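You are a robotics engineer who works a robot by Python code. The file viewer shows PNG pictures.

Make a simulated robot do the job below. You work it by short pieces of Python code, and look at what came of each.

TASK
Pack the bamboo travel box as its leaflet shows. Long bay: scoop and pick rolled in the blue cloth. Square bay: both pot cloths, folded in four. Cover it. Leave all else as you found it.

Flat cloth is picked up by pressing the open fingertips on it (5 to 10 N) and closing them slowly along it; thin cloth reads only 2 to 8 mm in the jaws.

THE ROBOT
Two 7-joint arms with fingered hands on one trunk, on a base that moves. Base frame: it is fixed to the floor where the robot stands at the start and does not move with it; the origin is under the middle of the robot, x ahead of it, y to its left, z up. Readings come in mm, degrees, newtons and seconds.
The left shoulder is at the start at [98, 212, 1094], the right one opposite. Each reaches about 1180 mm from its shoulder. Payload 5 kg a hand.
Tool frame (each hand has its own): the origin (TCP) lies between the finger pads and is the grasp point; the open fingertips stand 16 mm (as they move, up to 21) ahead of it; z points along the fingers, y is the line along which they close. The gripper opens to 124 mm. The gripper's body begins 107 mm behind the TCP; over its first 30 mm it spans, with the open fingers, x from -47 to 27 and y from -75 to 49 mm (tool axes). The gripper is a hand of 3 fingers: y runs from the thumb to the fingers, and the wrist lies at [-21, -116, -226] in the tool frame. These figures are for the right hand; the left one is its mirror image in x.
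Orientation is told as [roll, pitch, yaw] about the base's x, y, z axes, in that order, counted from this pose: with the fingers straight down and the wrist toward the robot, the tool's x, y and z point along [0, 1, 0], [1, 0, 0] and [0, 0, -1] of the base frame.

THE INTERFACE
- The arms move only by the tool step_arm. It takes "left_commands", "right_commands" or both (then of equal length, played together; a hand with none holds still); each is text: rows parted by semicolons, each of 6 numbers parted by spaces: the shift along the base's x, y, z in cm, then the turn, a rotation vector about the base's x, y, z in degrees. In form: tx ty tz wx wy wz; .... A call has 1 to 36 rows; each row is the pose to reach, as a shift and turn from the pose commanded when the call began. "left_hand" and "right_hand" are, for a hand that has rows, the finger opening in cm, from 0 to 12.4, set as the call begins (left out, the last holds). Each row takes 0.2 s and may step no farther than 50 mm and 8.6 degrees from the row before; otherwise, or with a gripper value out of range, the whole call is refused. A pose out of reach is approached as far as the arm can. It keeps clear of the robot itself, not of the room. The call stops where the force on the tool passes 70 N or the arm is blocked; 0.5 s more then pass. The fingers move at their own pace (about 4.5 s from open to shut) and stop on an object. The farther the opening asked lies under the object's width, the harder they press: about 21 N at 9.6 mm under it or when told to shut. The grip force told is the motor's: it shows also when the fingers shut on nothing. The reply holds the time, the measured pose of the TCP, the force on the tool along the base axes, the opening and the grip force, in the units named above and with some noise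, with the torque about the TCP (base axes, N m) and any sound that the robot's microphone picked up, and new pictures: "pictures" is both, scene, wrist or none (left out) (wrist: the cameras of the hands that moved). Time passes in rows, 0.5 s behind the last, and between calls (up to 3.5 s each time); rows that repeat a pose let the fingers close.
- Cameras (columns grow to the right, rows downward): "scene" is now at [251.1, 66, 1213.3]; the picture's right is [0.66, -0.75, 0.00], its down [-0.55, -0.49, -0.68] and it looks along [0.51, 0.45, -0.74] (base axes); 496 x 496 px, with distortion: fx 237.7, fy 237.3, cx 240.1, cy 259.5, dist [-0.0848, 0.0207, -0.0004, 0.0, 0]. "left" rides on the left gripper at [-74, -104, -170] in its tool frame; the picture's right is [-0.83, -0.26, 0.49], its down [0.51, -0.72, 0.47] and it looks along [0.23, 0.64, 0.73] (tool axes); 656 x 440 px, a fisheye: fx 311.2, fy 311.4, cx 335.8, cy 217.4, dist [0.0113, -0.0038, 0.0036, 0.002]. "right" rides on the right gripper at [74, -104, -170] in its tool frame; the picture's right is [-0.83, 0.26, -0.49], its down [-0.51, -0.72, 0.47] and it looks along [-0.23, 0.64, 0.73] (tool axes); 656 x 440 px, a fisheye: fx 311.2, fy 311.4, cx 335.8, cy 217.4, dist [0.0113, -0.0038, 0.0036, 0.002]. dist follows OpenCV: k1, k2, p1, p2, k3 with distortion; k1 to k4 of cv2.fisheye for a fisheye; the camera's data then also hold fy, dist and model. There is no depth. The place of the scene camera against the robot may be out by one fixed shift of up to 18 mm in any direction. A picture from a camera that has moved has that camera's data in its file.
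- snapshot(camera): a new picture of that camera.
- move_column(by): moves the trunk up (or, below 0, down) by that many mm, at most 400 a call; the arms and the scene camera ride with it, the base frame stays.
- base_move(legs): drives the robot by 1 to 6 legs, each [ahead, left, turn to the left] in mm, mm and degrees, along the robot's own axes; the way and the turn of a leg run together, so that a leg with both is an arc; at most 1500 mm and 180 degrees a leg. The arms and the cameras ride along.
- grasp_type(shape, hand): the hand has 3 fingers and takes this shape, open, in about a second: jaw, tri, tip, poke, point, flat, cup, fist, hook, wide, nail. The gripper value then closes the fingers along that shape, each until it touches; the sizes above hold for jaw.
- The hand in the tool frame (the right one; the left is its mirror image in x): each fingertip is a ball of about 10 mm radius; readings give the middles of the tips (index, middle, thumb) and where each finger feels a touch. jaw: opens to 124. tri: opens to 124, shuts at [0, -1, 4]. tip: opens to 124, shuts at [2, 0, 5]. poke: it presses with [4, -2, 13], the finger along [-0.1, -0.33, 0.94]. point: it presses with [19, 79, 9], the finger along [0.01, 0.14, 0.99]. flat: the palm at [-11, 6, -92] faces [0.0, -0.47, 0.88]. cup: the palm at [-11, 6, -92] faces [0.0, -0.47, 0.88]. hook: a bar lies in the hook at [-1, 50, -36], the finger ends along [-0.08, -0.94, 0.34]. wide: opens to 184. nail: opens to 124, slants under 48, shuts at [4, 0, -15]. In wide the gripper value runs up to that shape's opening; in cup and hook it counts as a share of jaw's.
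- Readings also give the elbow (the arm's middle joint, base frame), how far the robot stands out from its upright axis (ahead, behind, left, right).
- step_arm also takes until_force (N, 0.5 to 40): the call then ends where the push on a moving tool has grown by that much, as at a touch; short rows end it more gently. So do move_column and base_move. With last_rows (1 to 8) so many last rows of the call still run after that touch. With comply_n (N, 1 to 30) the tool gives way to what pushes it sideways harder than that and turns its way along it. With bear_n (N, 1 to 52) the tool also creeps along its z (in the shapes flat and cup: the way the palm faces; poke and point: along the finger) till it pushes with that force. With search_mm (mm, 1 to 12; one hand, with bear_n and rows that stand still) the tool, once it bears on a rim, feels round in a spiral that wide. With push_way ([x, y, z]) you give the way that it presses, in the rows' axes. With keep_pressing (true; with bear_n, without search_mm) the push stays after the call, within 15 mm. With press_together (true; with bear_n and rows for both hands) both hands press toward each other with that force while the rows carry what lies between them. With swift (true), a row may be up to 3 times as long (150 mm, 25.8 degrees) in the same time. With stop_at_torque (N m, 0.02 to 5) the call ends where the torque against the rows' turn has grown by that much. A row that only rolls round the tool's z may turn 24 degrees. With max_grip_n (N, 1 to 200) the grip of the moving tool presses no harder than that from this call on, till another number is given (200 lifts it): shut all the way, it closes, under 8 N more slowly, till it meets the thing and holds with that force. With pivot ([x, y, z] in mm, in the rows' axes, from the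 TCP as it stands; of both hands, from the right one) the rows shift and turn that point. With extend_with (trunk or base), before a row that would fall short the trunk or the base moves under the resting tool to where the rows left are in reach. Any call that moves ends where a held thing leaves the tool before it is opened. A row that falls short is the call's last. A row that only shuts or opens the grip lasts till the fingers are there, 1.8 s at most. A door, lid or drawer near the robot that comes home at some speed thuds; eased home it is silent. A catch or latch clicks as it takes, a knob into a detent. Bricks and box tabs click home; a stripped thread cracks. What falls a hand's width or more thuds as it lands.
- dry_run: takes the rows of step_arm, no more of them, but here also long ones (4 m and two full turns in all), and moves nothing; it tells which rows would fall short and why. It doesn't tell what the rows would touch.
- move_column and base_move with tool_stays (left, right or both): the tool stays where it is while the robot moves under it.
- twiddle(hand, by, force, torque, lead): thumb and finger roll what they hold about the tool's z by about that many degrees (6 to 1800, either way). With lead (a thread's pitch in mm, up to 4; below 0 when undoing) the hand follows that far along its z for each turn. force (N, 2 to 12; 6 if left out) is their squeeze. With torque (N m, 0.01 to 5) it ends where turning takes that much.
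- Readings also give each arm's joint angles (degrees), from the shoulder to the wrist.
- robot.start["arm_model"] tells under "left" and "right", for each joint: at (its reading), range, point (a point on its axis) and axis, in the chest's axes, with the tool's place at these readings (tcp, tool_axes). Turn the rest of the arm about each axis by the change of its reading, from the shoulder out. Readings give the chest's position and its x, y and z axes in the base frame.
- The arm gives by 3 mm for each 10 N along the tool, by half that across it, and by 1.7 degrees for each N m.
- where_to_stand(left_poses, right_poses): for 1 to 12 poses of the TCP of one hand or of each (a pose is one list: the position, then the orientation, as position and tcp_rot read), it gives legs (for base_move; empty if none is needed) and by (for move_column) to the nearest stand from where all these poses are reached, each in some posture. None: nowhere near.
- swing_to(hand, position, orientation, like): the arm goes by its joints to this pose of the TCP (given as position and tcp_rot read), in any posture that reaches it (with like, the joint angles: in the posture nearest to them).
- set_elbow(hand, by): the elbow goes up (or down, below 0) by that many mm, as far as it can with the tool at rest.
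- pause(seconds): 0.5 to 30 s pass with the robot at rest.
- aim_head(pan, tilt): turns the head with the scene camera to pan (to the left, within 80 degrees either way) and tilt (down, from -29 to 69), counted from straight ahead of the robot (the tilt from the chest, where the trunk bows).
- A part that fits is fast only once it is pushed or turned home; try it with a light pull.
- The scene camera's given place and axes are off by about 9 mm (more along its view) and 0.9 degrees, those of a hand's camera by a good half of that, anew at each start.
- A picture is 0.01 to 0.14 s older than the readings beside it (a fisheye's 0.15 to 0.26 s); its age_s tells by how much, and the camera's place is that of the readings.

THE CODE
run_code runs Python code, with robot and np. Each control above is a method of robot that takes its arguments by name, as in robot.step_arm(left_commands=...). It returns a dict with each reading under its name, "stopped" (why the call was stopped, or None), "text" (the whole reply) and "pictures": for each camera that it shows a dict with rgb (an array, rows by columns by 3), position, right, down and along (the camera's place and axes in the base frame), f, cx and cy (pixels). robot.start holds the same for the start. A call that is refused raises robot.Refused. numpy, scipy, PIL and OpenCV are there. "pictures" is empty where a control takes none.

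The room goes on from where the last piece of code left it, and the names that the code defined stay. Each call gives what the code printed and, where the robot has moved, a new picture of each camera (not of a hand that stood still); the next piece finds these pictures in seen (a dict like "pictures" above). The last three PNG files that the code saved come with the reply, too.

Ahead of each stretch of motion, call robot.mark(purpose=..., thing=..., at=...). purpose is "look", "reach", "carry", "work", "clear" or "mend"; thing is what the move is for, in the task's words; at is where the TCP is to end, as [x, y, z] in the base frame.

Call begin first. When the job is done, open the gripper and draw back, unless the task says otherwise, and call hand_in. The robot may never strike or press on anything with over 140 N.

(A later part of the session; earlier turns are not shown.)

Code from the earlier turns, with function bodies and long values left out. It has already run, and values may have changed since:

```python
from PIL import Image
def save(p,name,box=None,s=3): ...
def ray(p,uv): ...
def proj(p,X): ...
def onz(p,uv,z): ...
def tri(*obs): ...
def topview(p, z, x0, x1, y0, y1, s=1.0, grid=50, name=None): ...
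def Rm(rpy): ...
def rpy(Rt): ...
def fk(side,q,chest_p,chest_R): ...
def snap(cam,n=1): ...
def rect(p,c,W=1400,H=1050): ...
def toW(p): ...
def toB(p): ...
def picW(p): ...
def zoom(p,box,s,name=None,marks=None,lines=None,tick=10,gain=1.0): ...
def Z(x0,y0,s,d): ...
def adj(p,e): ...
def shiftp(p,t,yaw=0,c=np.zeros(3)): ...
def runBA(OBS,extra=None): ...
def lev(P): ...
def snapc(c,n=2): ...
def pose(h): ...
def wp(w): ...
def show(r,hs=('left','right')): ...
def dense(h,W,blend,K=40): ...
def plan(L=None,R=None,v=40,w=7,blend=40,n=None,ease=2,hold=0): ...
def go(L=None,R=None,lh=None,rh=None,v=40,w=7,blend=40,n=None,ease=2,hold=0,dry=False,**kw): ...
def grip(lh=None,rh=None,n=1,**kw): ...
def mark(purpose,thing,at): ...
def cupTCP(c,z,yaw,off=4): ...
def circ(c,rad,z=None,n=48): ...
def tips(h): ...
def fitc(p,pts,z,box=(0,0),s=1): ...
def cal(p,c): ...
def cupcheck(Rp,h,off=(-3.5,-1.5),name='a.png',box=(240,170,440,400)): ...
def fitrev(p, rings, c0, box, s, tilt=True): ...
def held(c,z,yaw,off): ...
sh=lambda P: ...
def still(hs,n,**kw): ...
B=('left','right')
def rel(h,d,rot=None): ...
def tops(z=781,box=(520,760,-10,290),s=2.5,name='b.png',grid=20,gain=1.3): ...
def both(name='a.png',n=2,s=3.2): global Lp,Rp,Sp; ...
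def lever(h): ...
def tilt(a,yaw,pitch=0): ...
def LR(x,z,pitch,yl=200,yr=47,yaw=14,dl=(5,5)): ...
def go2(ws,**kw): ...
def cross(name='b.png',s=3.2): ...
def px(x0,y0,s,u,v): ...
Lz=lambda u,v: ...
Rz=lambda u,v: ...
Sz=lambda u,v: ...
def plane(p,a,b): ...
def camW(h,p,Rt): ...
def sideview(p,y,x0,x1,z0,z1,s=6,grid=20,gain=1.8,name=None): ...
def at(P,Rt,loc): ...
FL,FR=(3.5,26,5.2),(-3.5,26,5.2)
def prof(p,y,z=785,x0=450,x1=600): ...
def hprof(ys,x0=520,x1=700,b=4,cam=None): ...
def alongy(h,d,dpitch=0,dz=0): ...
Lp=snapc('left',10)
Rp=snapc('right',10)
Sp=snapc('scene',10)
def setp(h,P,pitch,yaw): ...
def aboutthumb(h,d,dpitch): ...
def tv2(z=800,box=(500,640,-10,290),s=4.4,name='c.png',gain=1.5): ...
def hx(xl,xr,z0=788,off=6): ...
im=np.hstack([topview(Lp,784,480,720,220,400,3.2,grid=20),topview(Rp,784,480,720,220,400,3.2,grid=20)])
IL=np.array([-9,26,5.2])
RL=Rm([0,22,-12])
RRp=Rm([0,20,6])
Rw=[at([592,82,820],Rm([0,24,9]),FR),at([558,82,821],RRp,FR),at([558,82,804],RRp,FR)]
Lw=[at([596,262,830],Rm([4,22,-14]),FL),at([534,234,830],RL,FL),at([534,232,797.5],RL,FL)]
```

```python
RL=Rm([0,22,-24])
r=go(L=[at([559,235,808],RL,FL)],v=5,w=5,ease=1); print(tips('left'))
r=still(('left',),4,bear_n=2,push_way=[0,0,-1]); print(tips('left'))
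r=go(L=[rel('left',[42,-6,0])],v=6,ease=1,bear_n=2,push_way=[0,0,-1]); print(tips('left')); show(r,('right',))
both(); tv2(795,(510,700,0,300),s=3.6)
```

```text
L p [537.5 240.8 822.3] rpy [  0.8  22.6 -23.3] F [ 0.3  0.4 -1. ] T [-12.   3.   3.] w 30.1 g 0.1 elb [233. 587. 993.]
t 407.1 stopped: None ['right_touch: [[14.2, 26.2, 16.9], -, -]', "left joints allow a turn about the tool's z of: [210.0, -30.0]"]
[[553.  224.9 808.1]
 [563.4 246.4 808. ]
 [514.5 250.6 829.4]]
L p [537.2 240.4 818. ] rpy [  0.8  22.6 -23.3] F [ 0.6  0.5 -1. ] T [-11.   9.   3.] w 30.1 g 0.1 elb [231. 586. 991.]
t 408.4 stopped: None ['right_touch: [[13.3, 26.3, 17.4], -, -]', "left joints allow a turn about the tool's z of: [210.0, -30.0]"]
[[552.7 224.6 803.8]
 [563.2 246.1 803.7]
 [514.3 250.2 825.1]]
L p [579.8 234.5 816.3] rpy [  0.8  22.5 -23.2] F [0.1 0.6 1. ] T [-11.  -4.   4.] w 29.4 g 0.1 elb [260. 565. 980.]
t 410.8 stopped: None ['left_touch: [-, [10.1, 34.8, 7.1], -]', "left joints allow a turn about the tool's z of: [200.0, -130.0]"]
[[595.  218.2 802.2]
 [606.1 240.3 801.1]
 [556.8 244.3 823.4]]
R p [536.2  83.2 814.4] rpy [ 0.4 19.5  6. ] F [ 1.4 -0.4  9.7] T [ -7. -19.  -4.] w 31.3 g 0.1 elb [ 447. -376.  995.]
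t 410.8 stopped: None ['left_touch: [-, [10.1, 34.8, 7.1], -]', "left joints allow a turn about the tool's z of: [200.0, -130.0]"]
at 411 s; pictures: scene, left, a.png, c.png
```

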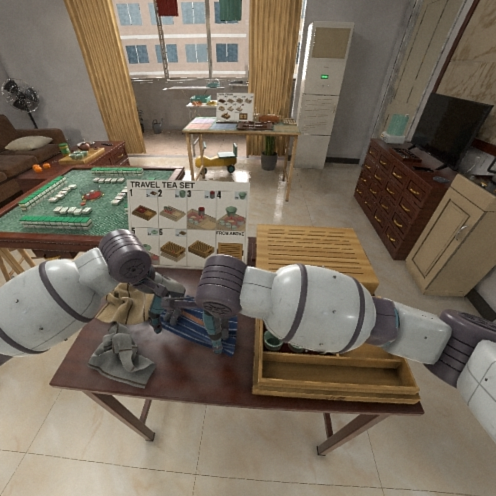

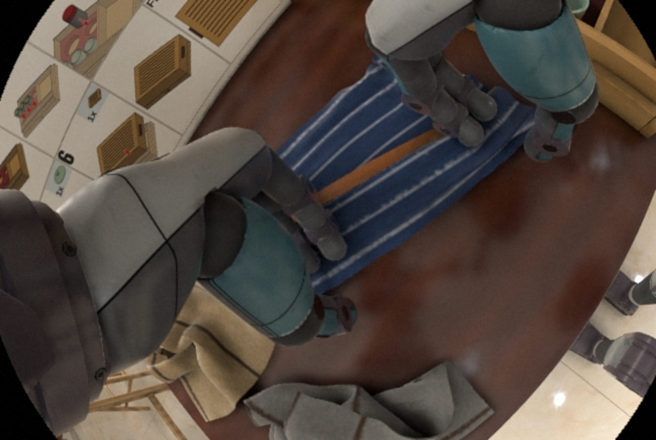

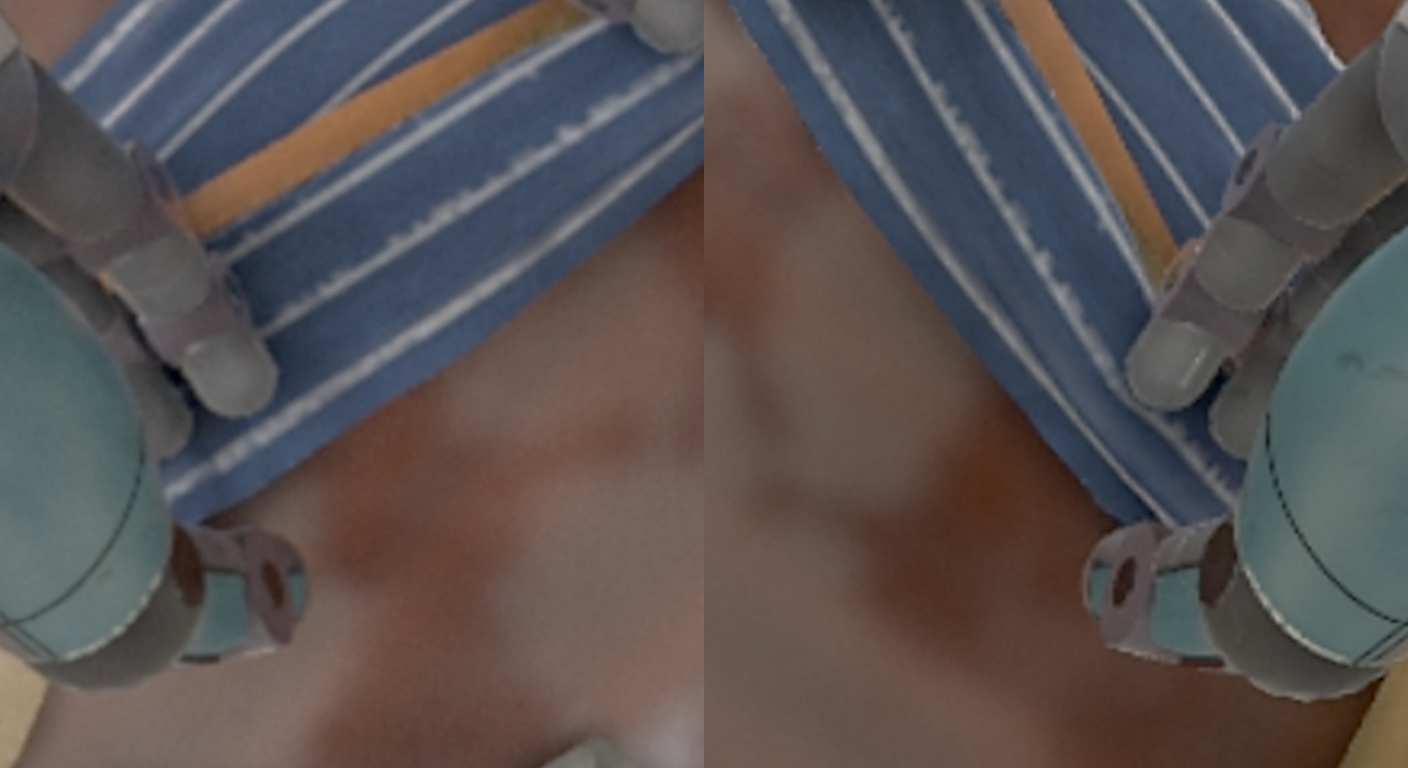

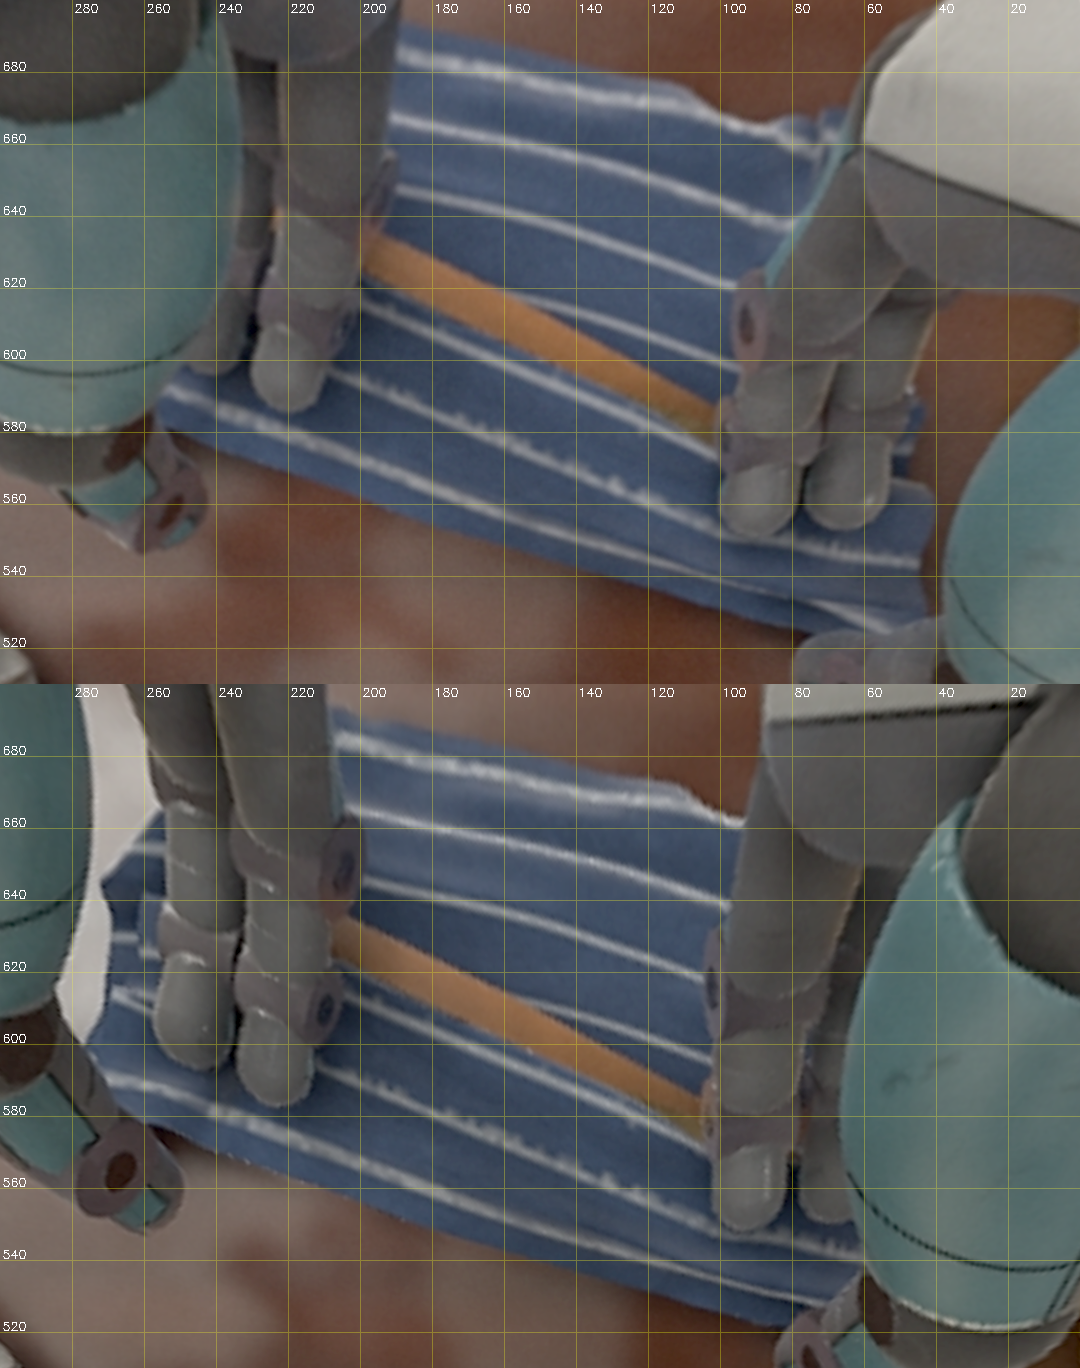

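```python
mark('reach','blue cloth (near hem corners)',[520,80,838])
def TH(w): return (0,-(w/2+11),3.8)
Lw=[rel('left',[-3,4,28]),at([592,272,835],Rm([0,0,-102]),TH(46))]
Rw=[rel('right',[-2,-2,28]),at([526,48,832],Rm([0,0,76]),TH(46))]
go(L=Lw,R=Rw,v=18,w=8,blend=20,dry=True)
r=go(L=Lw,R=Rw,v=18,w=8,blend=20,lh=46,rh=46,hold=1)
both(); tv2(784,(480,740,0,310),s=3.0)
Image.fromarray(np.hstack([Lp['rgb'],Rp['rgb']])).save('b.png')
```

```text
DRY [14, 14] every row is in reach
left fingertips at the last pose, as now bent (base frame): [[954.0, 723.0, 832.0], [952.0, 698.0, 831.0], [1004.0, 714.0, 835.0]]
right fingertips at the last pose, as now bent (base frame): [[839.0, 740.0, 826.0], [837.0, 716.0, 827.0], [787.0, 734.0, 829.0]]
L p [585.  239.9 837.2] rpy [   0.1    0.  -102.4] F [ 0.2  0.7 -0.4] T [-15.   6.   0.] w 46.9 g 0.1 elb [257. 578. 997.]
R p [533.   81.1 832.2] rpy [-0.4  0.6 76. ] F [0.  0.2 0. ] T [-4.  2.  3.] w 46.8 g 0.0 elb [ 427. -466. 1046.]
t 413.9 stopped: None ["left joints allow a turn about the tool's z of: [140.0, -140.0]", "right joints allow a turn about the tool's z of: [90.0, -190.0]"]
at 414 s; pictures: scene, right, left, a.png, c.png, b.png
```

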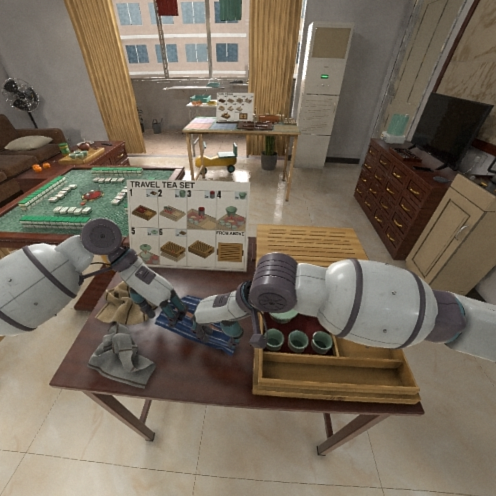

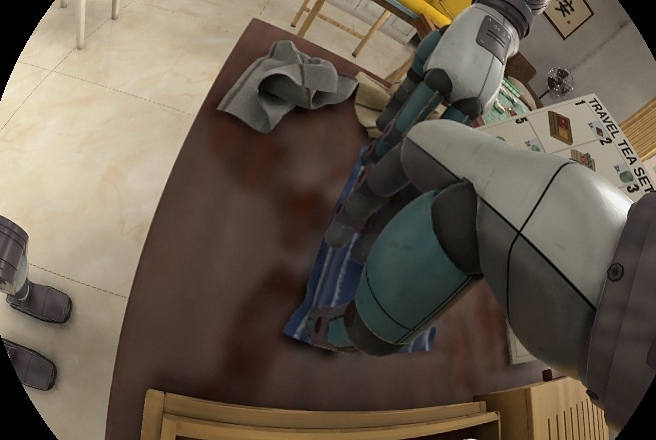

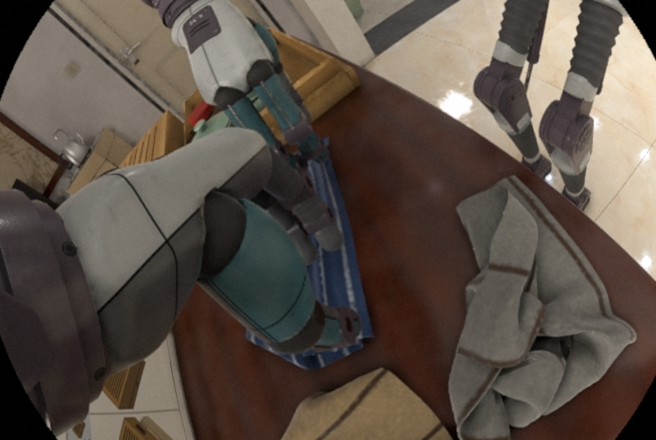

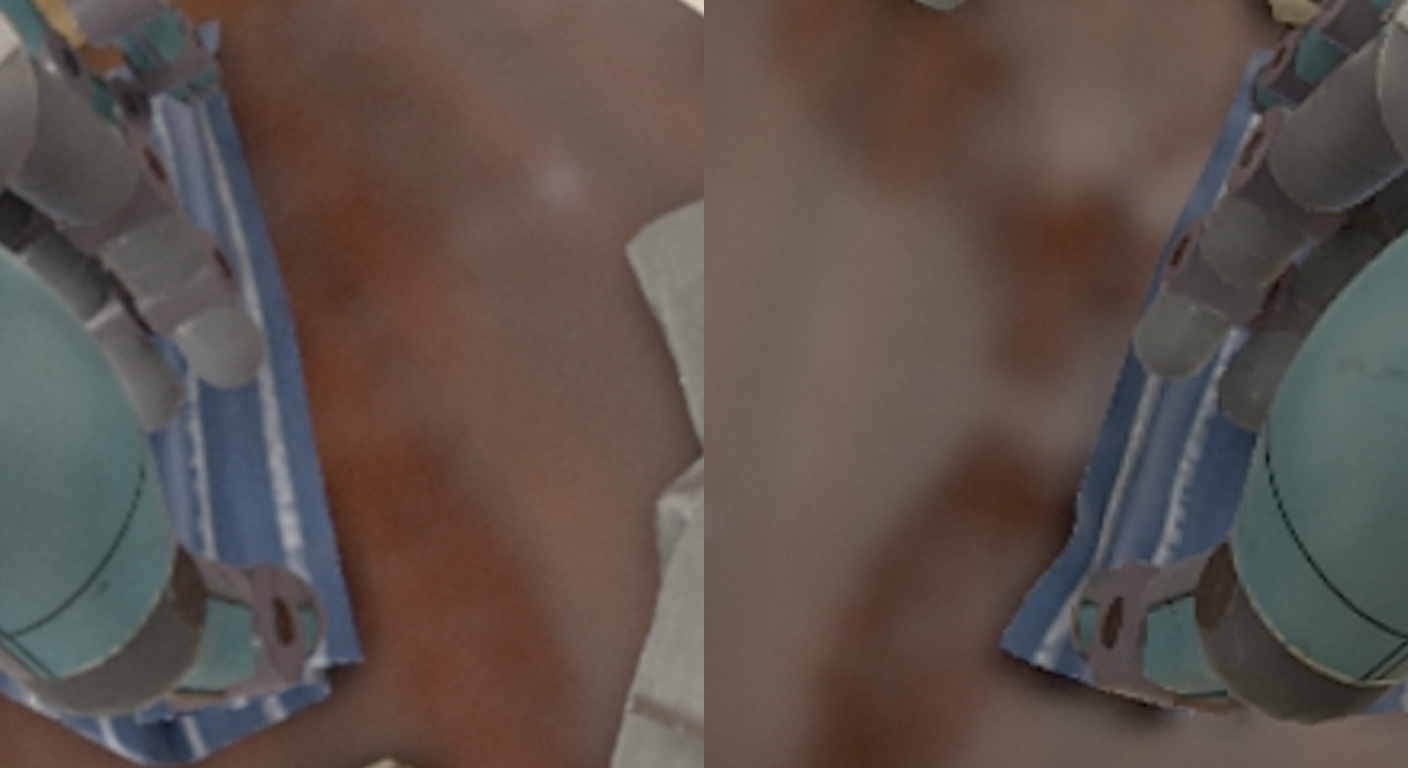

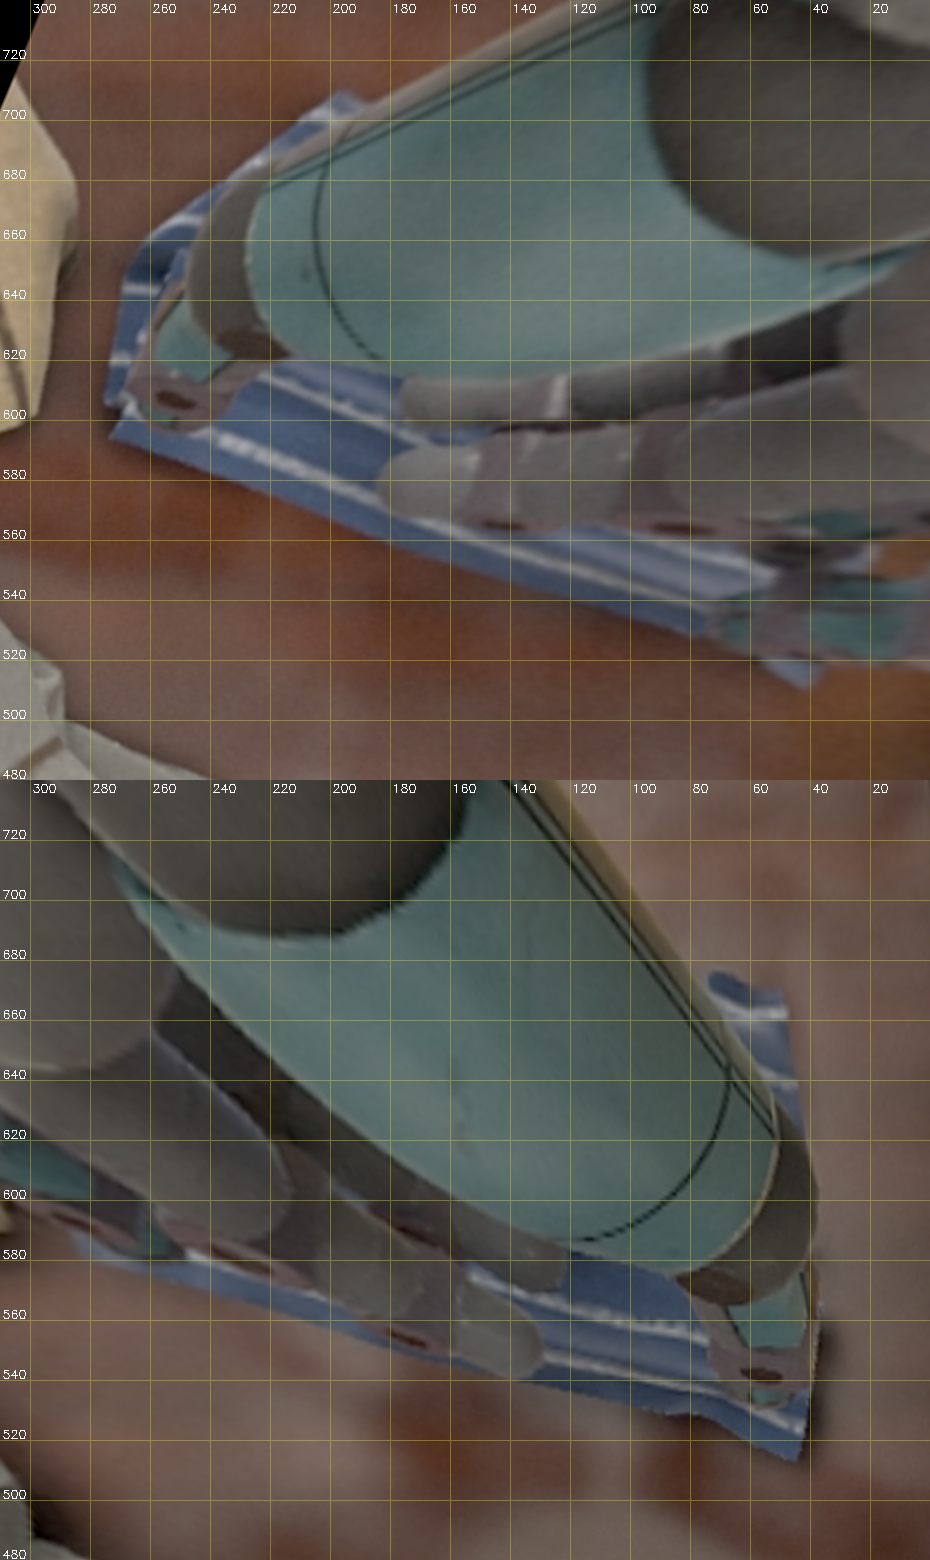

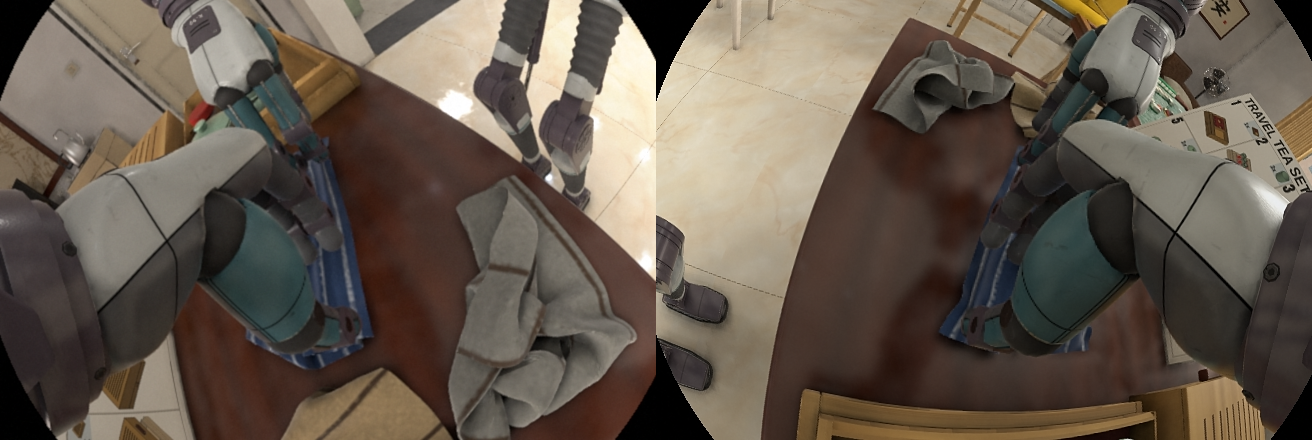

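```python
mark('work','blue cloth (near hem corners)',[500,88,800])
RL=Rm([0,-8,-106]); RR=Rm([0,-8,74])
r=go(L=[at([597,261,797],RL,TH(46))],R=[at([525,48,792],RR,TH(46))],v=12)
r=still(B,4,bear_n=3,push_way=[0,0,-1]); print(tips('left')[2],tips('right')[2])
tl=tips('left')[2]; tr=tips('right')[2]
r=go(L=[at(tl+[-58,12,0],Rm([0,-8,-100]),TH(46))],R=[at(tr+[-36,6,0],Rm([0,-8,80]),TH(46))],v=7,ease=1,bear_n=3,push_way=[0,0,-1]); print(tips('left'),tips('right'))
both(); tv2(784,(460,720,0,310),s=3.0)
topview(Sp,784,440,760,0,340,3,grid=20,name='b.png');
```

```text
L p [587.2 228.3 806.5] rpy [   0.2   -7.8 -105.7] F [-0.1  0.9  1.9] T [-14.   2.   0.] w 46.8 g 0.0 elb [254. 564. 976.]
R p [534.   80.6 801.5] rpy [ 0.1 -8.4 73.9] F [-0.5  0.2  2.4] T [ 3. -1.  6.] w 46.9 g 0.0 elb [ 390. -492. 1020.]
t 415.4 stopped: None ['left_touch: [-, [20.9, 29.7, 14.8], -]', 'right_touch: [-, [-20.6, 29.7, 15.7], -]', "left joints allow a turn about the tool's z of: [120.0, -160.0]", "right joints allow a turn about the tool's z of: [100.0, -200.0]"]
L p [587.1 228.5 806. ] rpy [   0.2   -7.7 -105.7] F [0.4 0.6 1.7] T [-3.  2.  0.] w 45.8 g 0.1 elb [254. 564. 976.]
R p [533.9  79.9 801.2] rpy [ 0.1 -8.4 73.9] F [-0.2  0.6  2.2] T [ 5. -5.  4.] w 47.1 g 0.1 elb [ 389. -493. 1020.]
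t 416.6 stopped: None ['right_touch: [-, [-20.9, 29.6, 16.2], -]', "left joints allow a turn about the tool's z of: [120.0, -160.0]", "right joints allow a turn about the tool's z of: [100.0, -200.0]"]
[596.8 260.1 798.9] [524.7  48.1 793.2]
L p [533.9 239.4 804.9] rpy [  -0.3   -7.7 -100.3] F [0.6 0.7 2.8] T [2. 1. 0.] w 47.4 g 0.1 elb [199. 599. 993.]
R p [495.   86.4 800.4] rpy [-0.1 -7.6 79.8] F [0.9 0.4 2.5] T [-15.   5.   7.] w 46.0 g 0.1 elb [ 390. -491. 1020.]
t 419.1 stopped: None ["left joints allow a turn about the tool's z of: [140.0, -150.0]", "right joints allow a turn about the tool's z of: [100.0, -200.0]"]
[[519.4 208.2 804. ]
 [543.1 203.9 804. ]
 [539.7 272.  797.8]] [[492.4 121.1 800.2]
 [516.5 116.4 799.7]
 [487.9  54.2 792. ]]
at 419 s; pictures: scene, right, left, a.png, c.png, b.png
```

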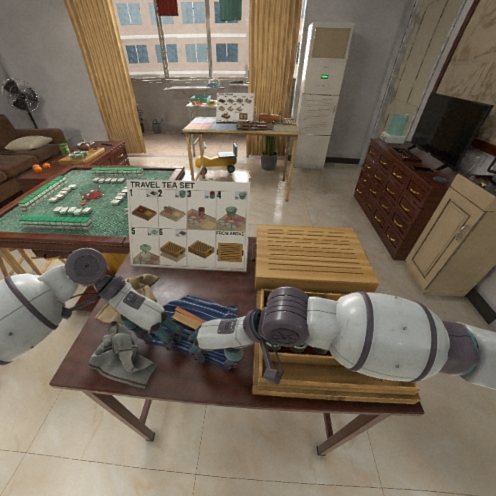

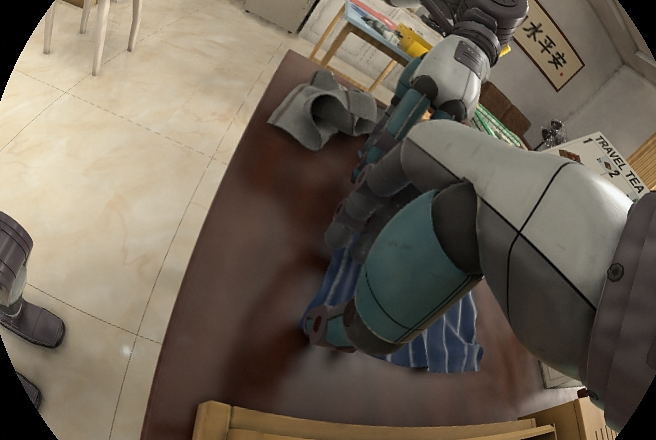

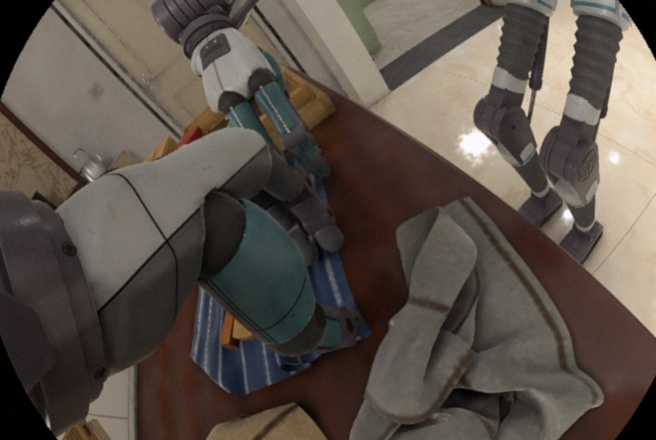

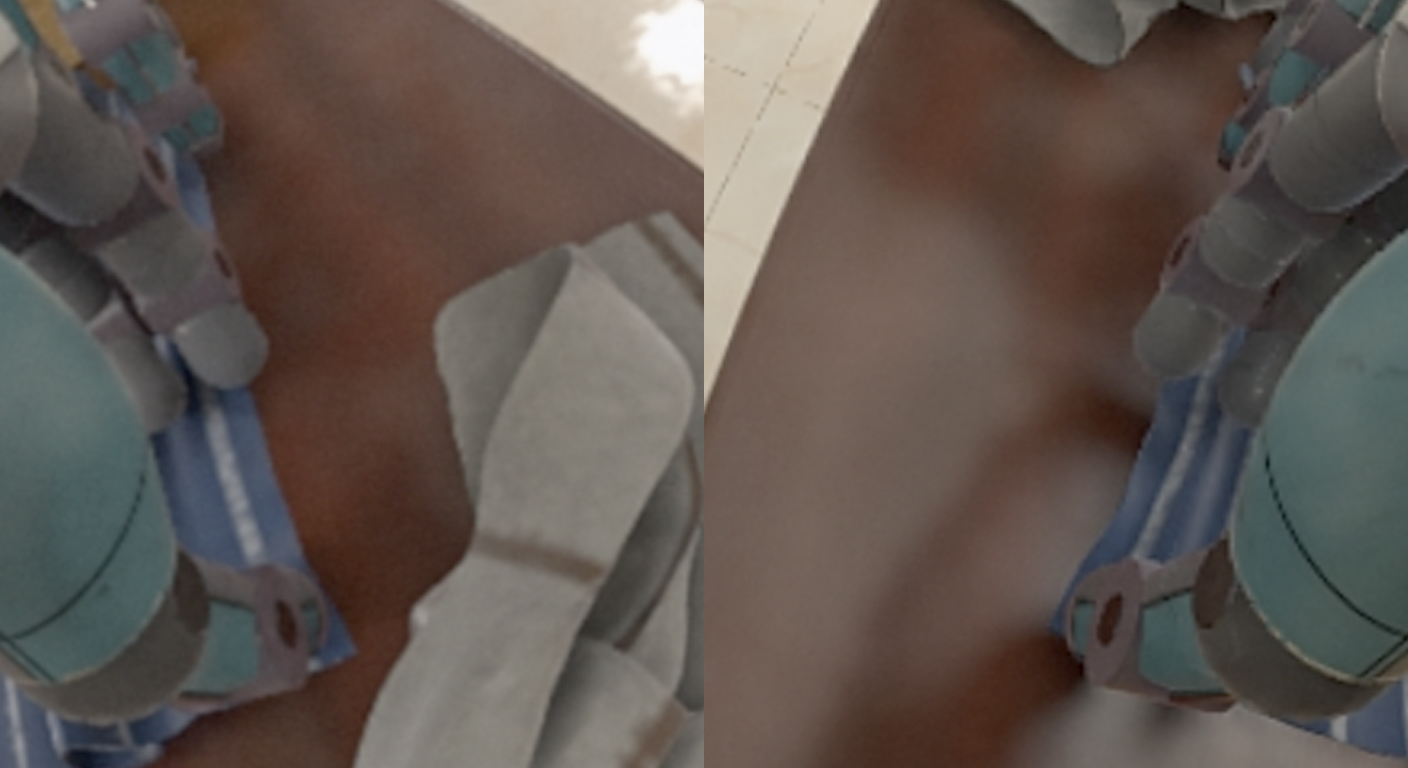

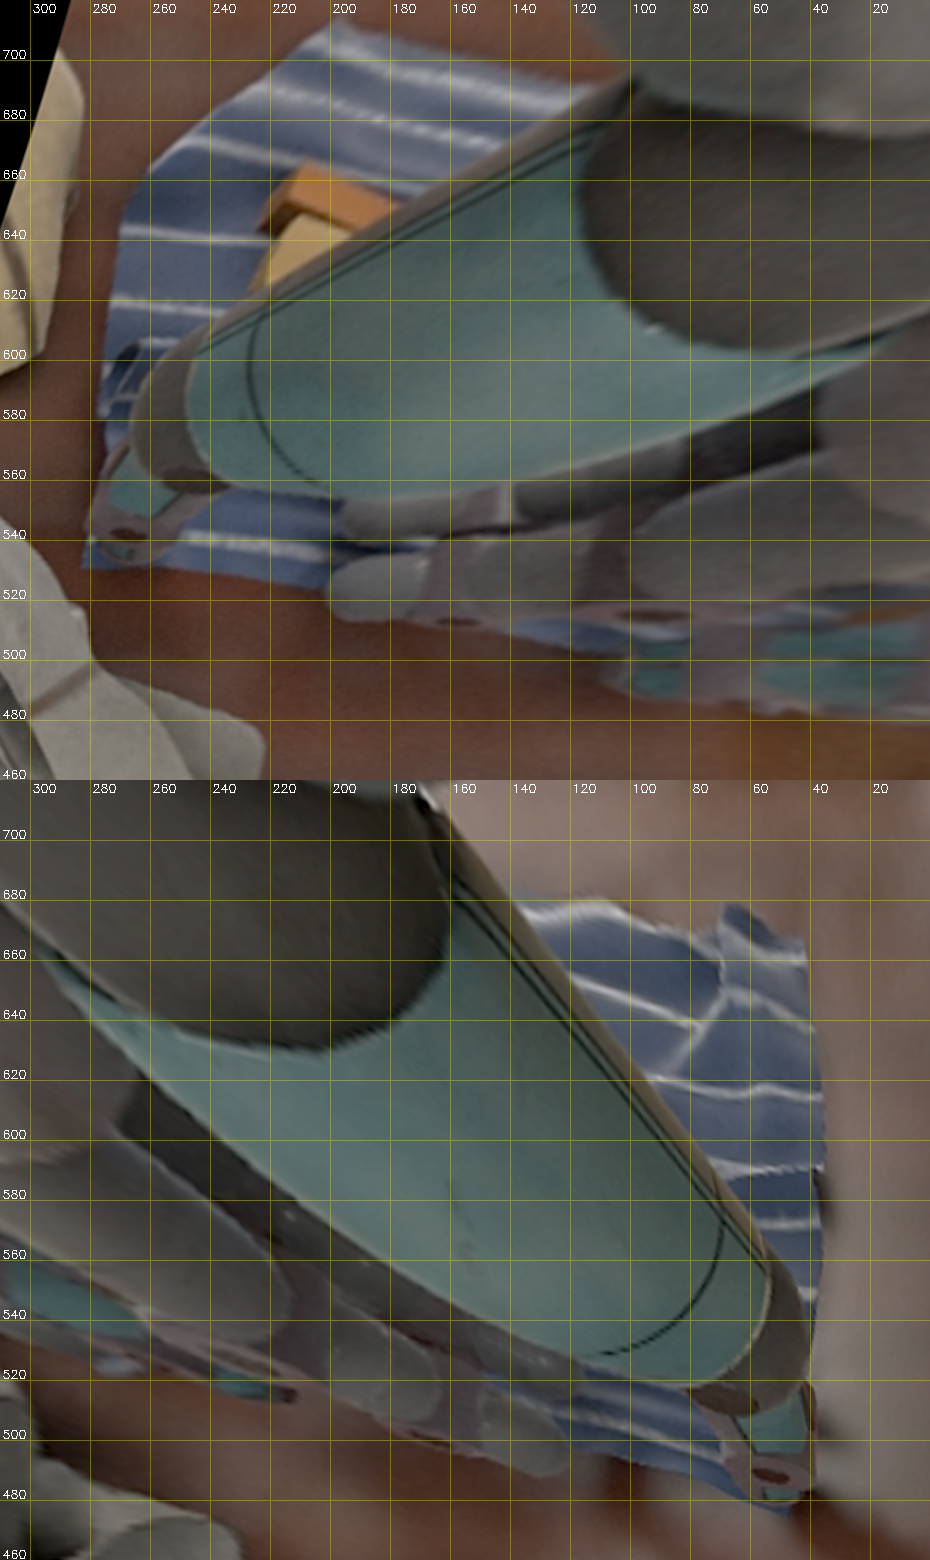

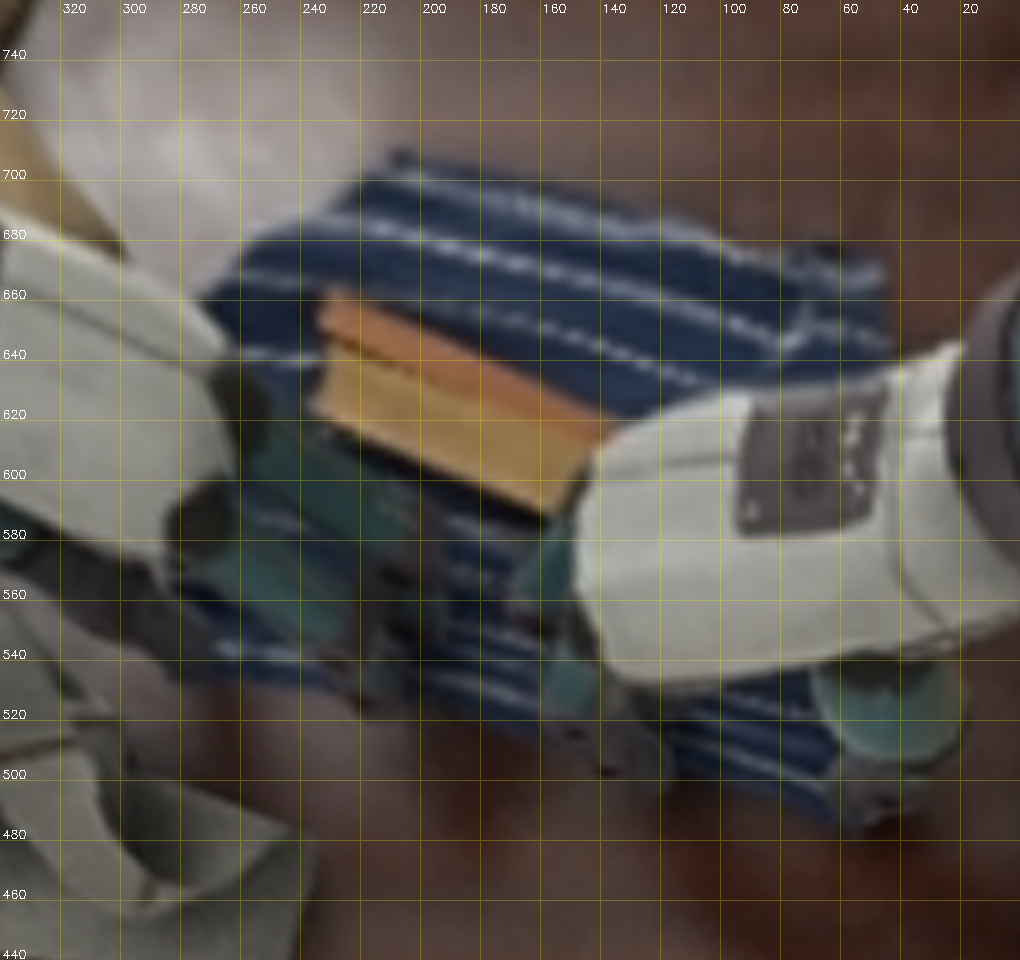

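```python
mark('reach','blue cloth (far hem)',[686,146,815])
tr=tips('right')[2]
r=go(R=[at(tr+[-20,4,0],Rm([0,-6,74]),TH(46))],v=7,ease=1,bear_n=3,push_way=[0,0,-1])
RL=Rm([0,-0.8,-104])
r=go(L=[rel('left',[6,0,32]),at([670,195,838],Rm([0,-2,-104]),TH(46)),at([694,179,815],RL,TH(46))],v=25,blend=20,hold=1)
print(tips('left'))
both(); tv2(783,(440,740,0,310),s=2.8)
topview(Sp,784,440,760,0,340,3,grid=20,name='b.png');
```

```text
R p [477.   90.6 799.6] rpy [ 0.  -5.9 74.2] F [0.9 0.3 2.3] T [-14.   5.   6.] w 45.8 g 0.0 elb [ 383. -484. 1001.]
t 420.3 stopped: None ["right joints allow a turn about the tool's z of: [90.0, -210.0]"]
L p [686.4 146.  818.6] rpy [   0.    -1.2 -104. ] F [0.3 0.6 0. ] T [-11.   3.   1.] w 45.4 g 0.1 elb [358. 477. 967.]
t 422.9 stopped: None ['right_touch: [-, -, [5.9, -39.1, 15.9]]', "left joints allow a turn about the tool's z of: [130.0, -150.0]"]
[[670.  116.2 813.9]
 [693.3 110.4 814. ]
 [694.2 179.3 813.9]]
at 423 s; pictures: scene, right, left, a.png, c.png, b.png
```

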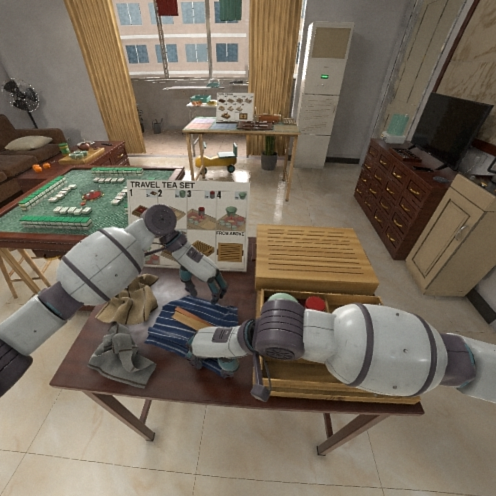

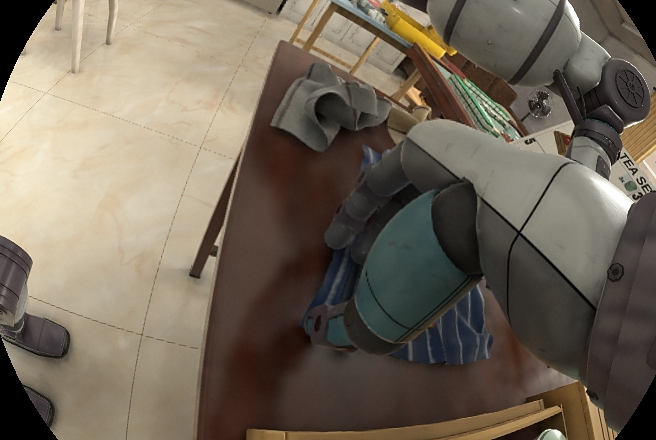

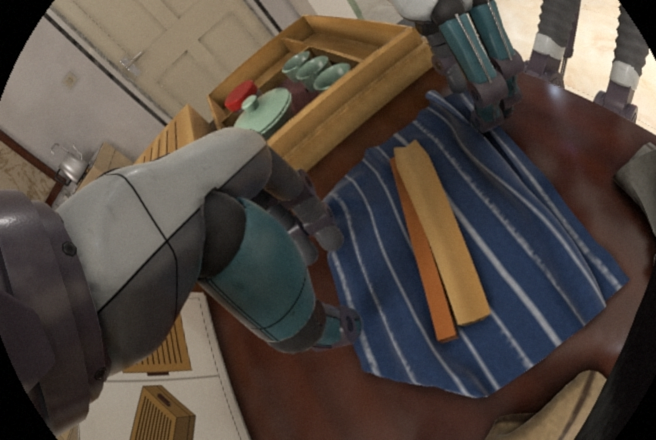

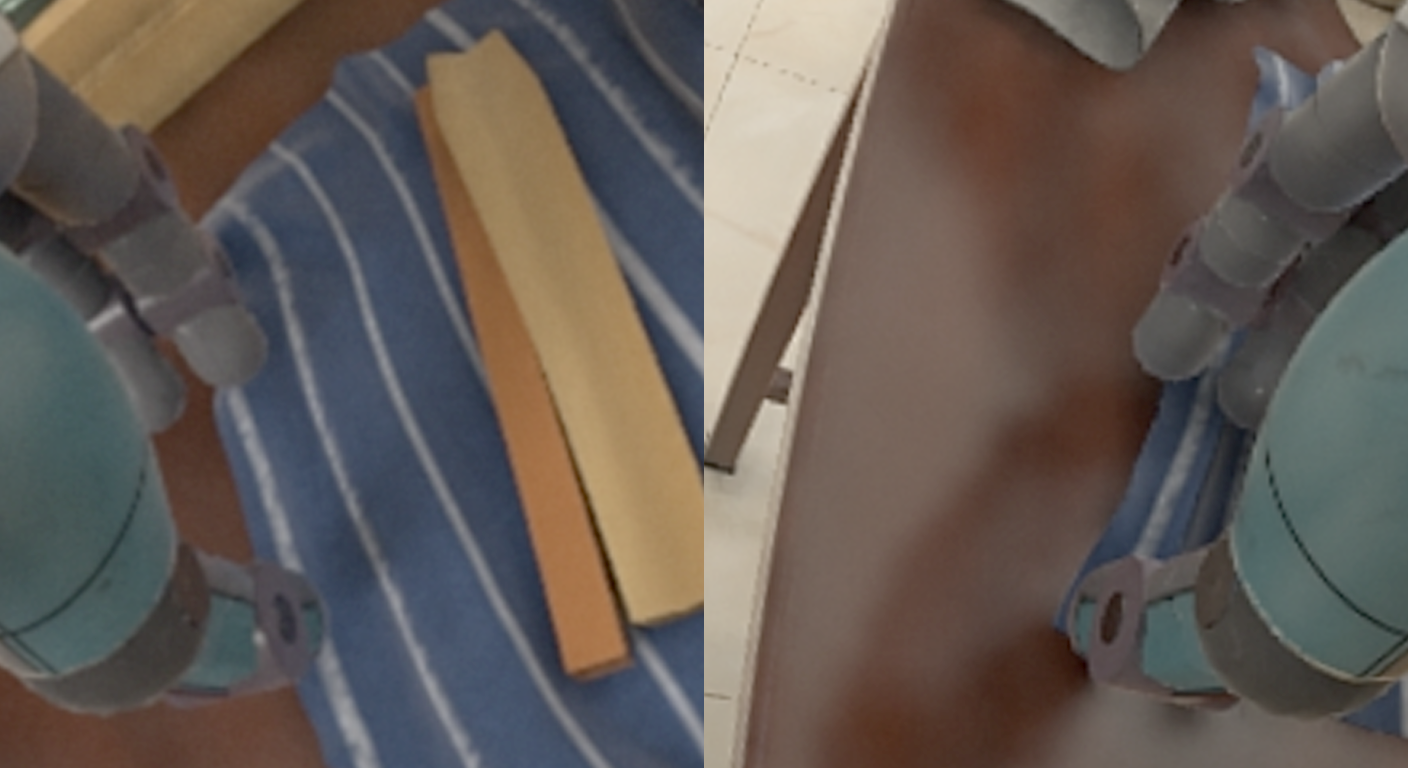

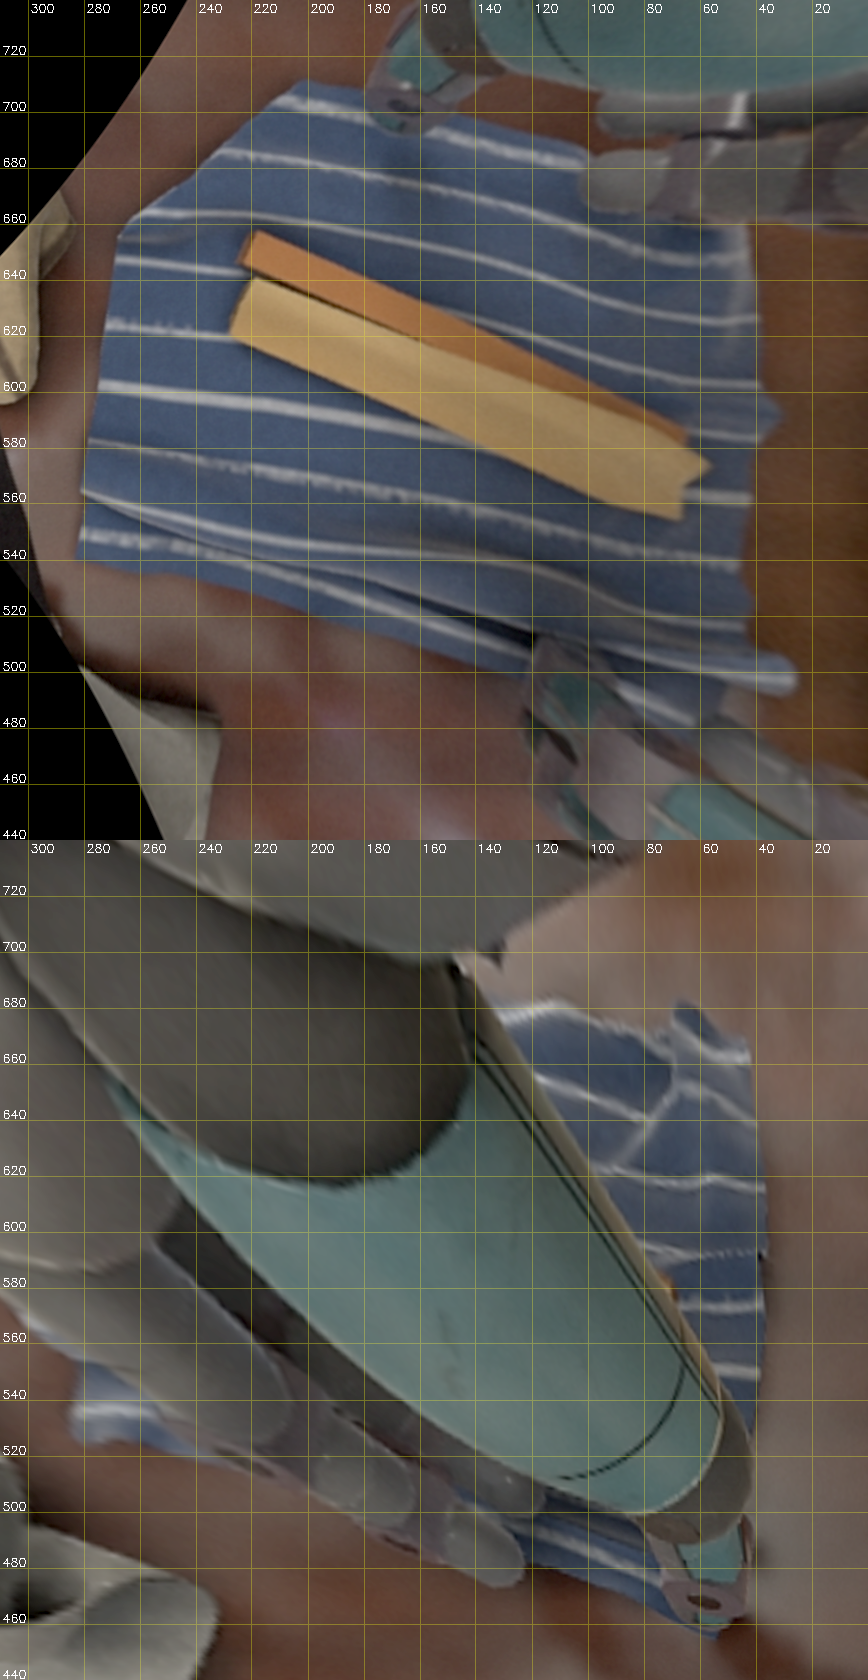

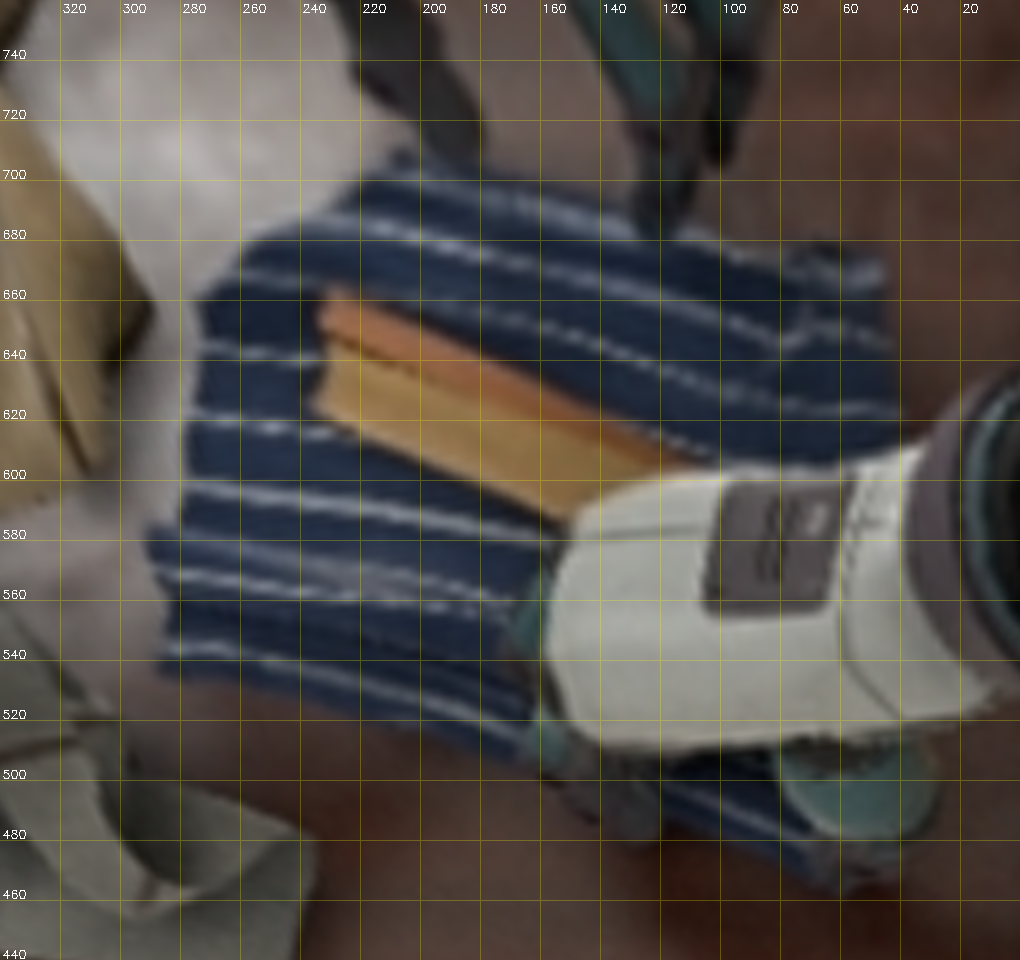

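```python
mark('reach','blue cloth (hems)',[683,134,801])
tr=tips('right')[2]
r=go(L=[at([693.5,179,797],Rm([0,-1.0,-104]),TH(46))],R=[at(tr+[0,0,0.5],Rm([0,-1.0,72]),TH(46))],v=8,w=3,ease=1)
r=still(B,5,bear_n=9); lever('left'); lever('right'); print(tips('left'),tips('right'))
```

```text
L p [684.8 145.9 802.2] rpy [   0.2   -1.2 -104. ] F [0.2 0.4 3.9] T [ 6. -0.  1.] w 45.4 g 0.1 elb [353. 476. 961.]
R p [476.9  90.9 796.4] rpy [ 0.3 -0.9 71.8] F [0.1 0.1 0.6] T [-5.  3.  3.] w 46.4 g 0.1 elb [ 396. -467. 1000.]
t 424.0 stopped: None ["left joints allow a turn about the tool's z of: [130.0, -140.0]", "right joints allow a turn about the tool's z of: [80.0, -210.0]"]
L p [684.4 146.3 801.3] rpy [   0.3   -0.5 -103.9] F [0.4 1.4 8. ] T [18. -3.  2.] w 45.4 g 0.1 elb [354. 476. 961.]
R p [476.8  90.3 795.6] rpy [ 0.2 -0.6 71.8] F [0.  0.  9.3] T [-36.  17.   4.] w 46.6 g 0.1 elb [ 397. -466. 1000.]
t 425.2 stopped: None ['left_touch: [-, -, [-4.6, -38.1, 16.2]]', 'right_touch: [-, -, [4.9, -38.4, 16.0]]', "left joints allow a turn about the tool's z of: [130.0, -140.0]", "right joints allow a turn about the tool's z of: [80.0, -210.0]"]
left Ftool [ 0.1 -1.4 -8. ] load centre y_t -19.7
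right Ftool [ 0.   0.1 -9.3] load centre y_t -42.9
[[668.1 116.5 796.1]
 [691.5 110.7 796.4]
 [692.2 179.7 797. ]] [[479.  124.8 791.4]
 [502.1 116.7 790.8]
 [466.6  57.6 792.8]]
at 425 s; pictures: scene, right, left
```

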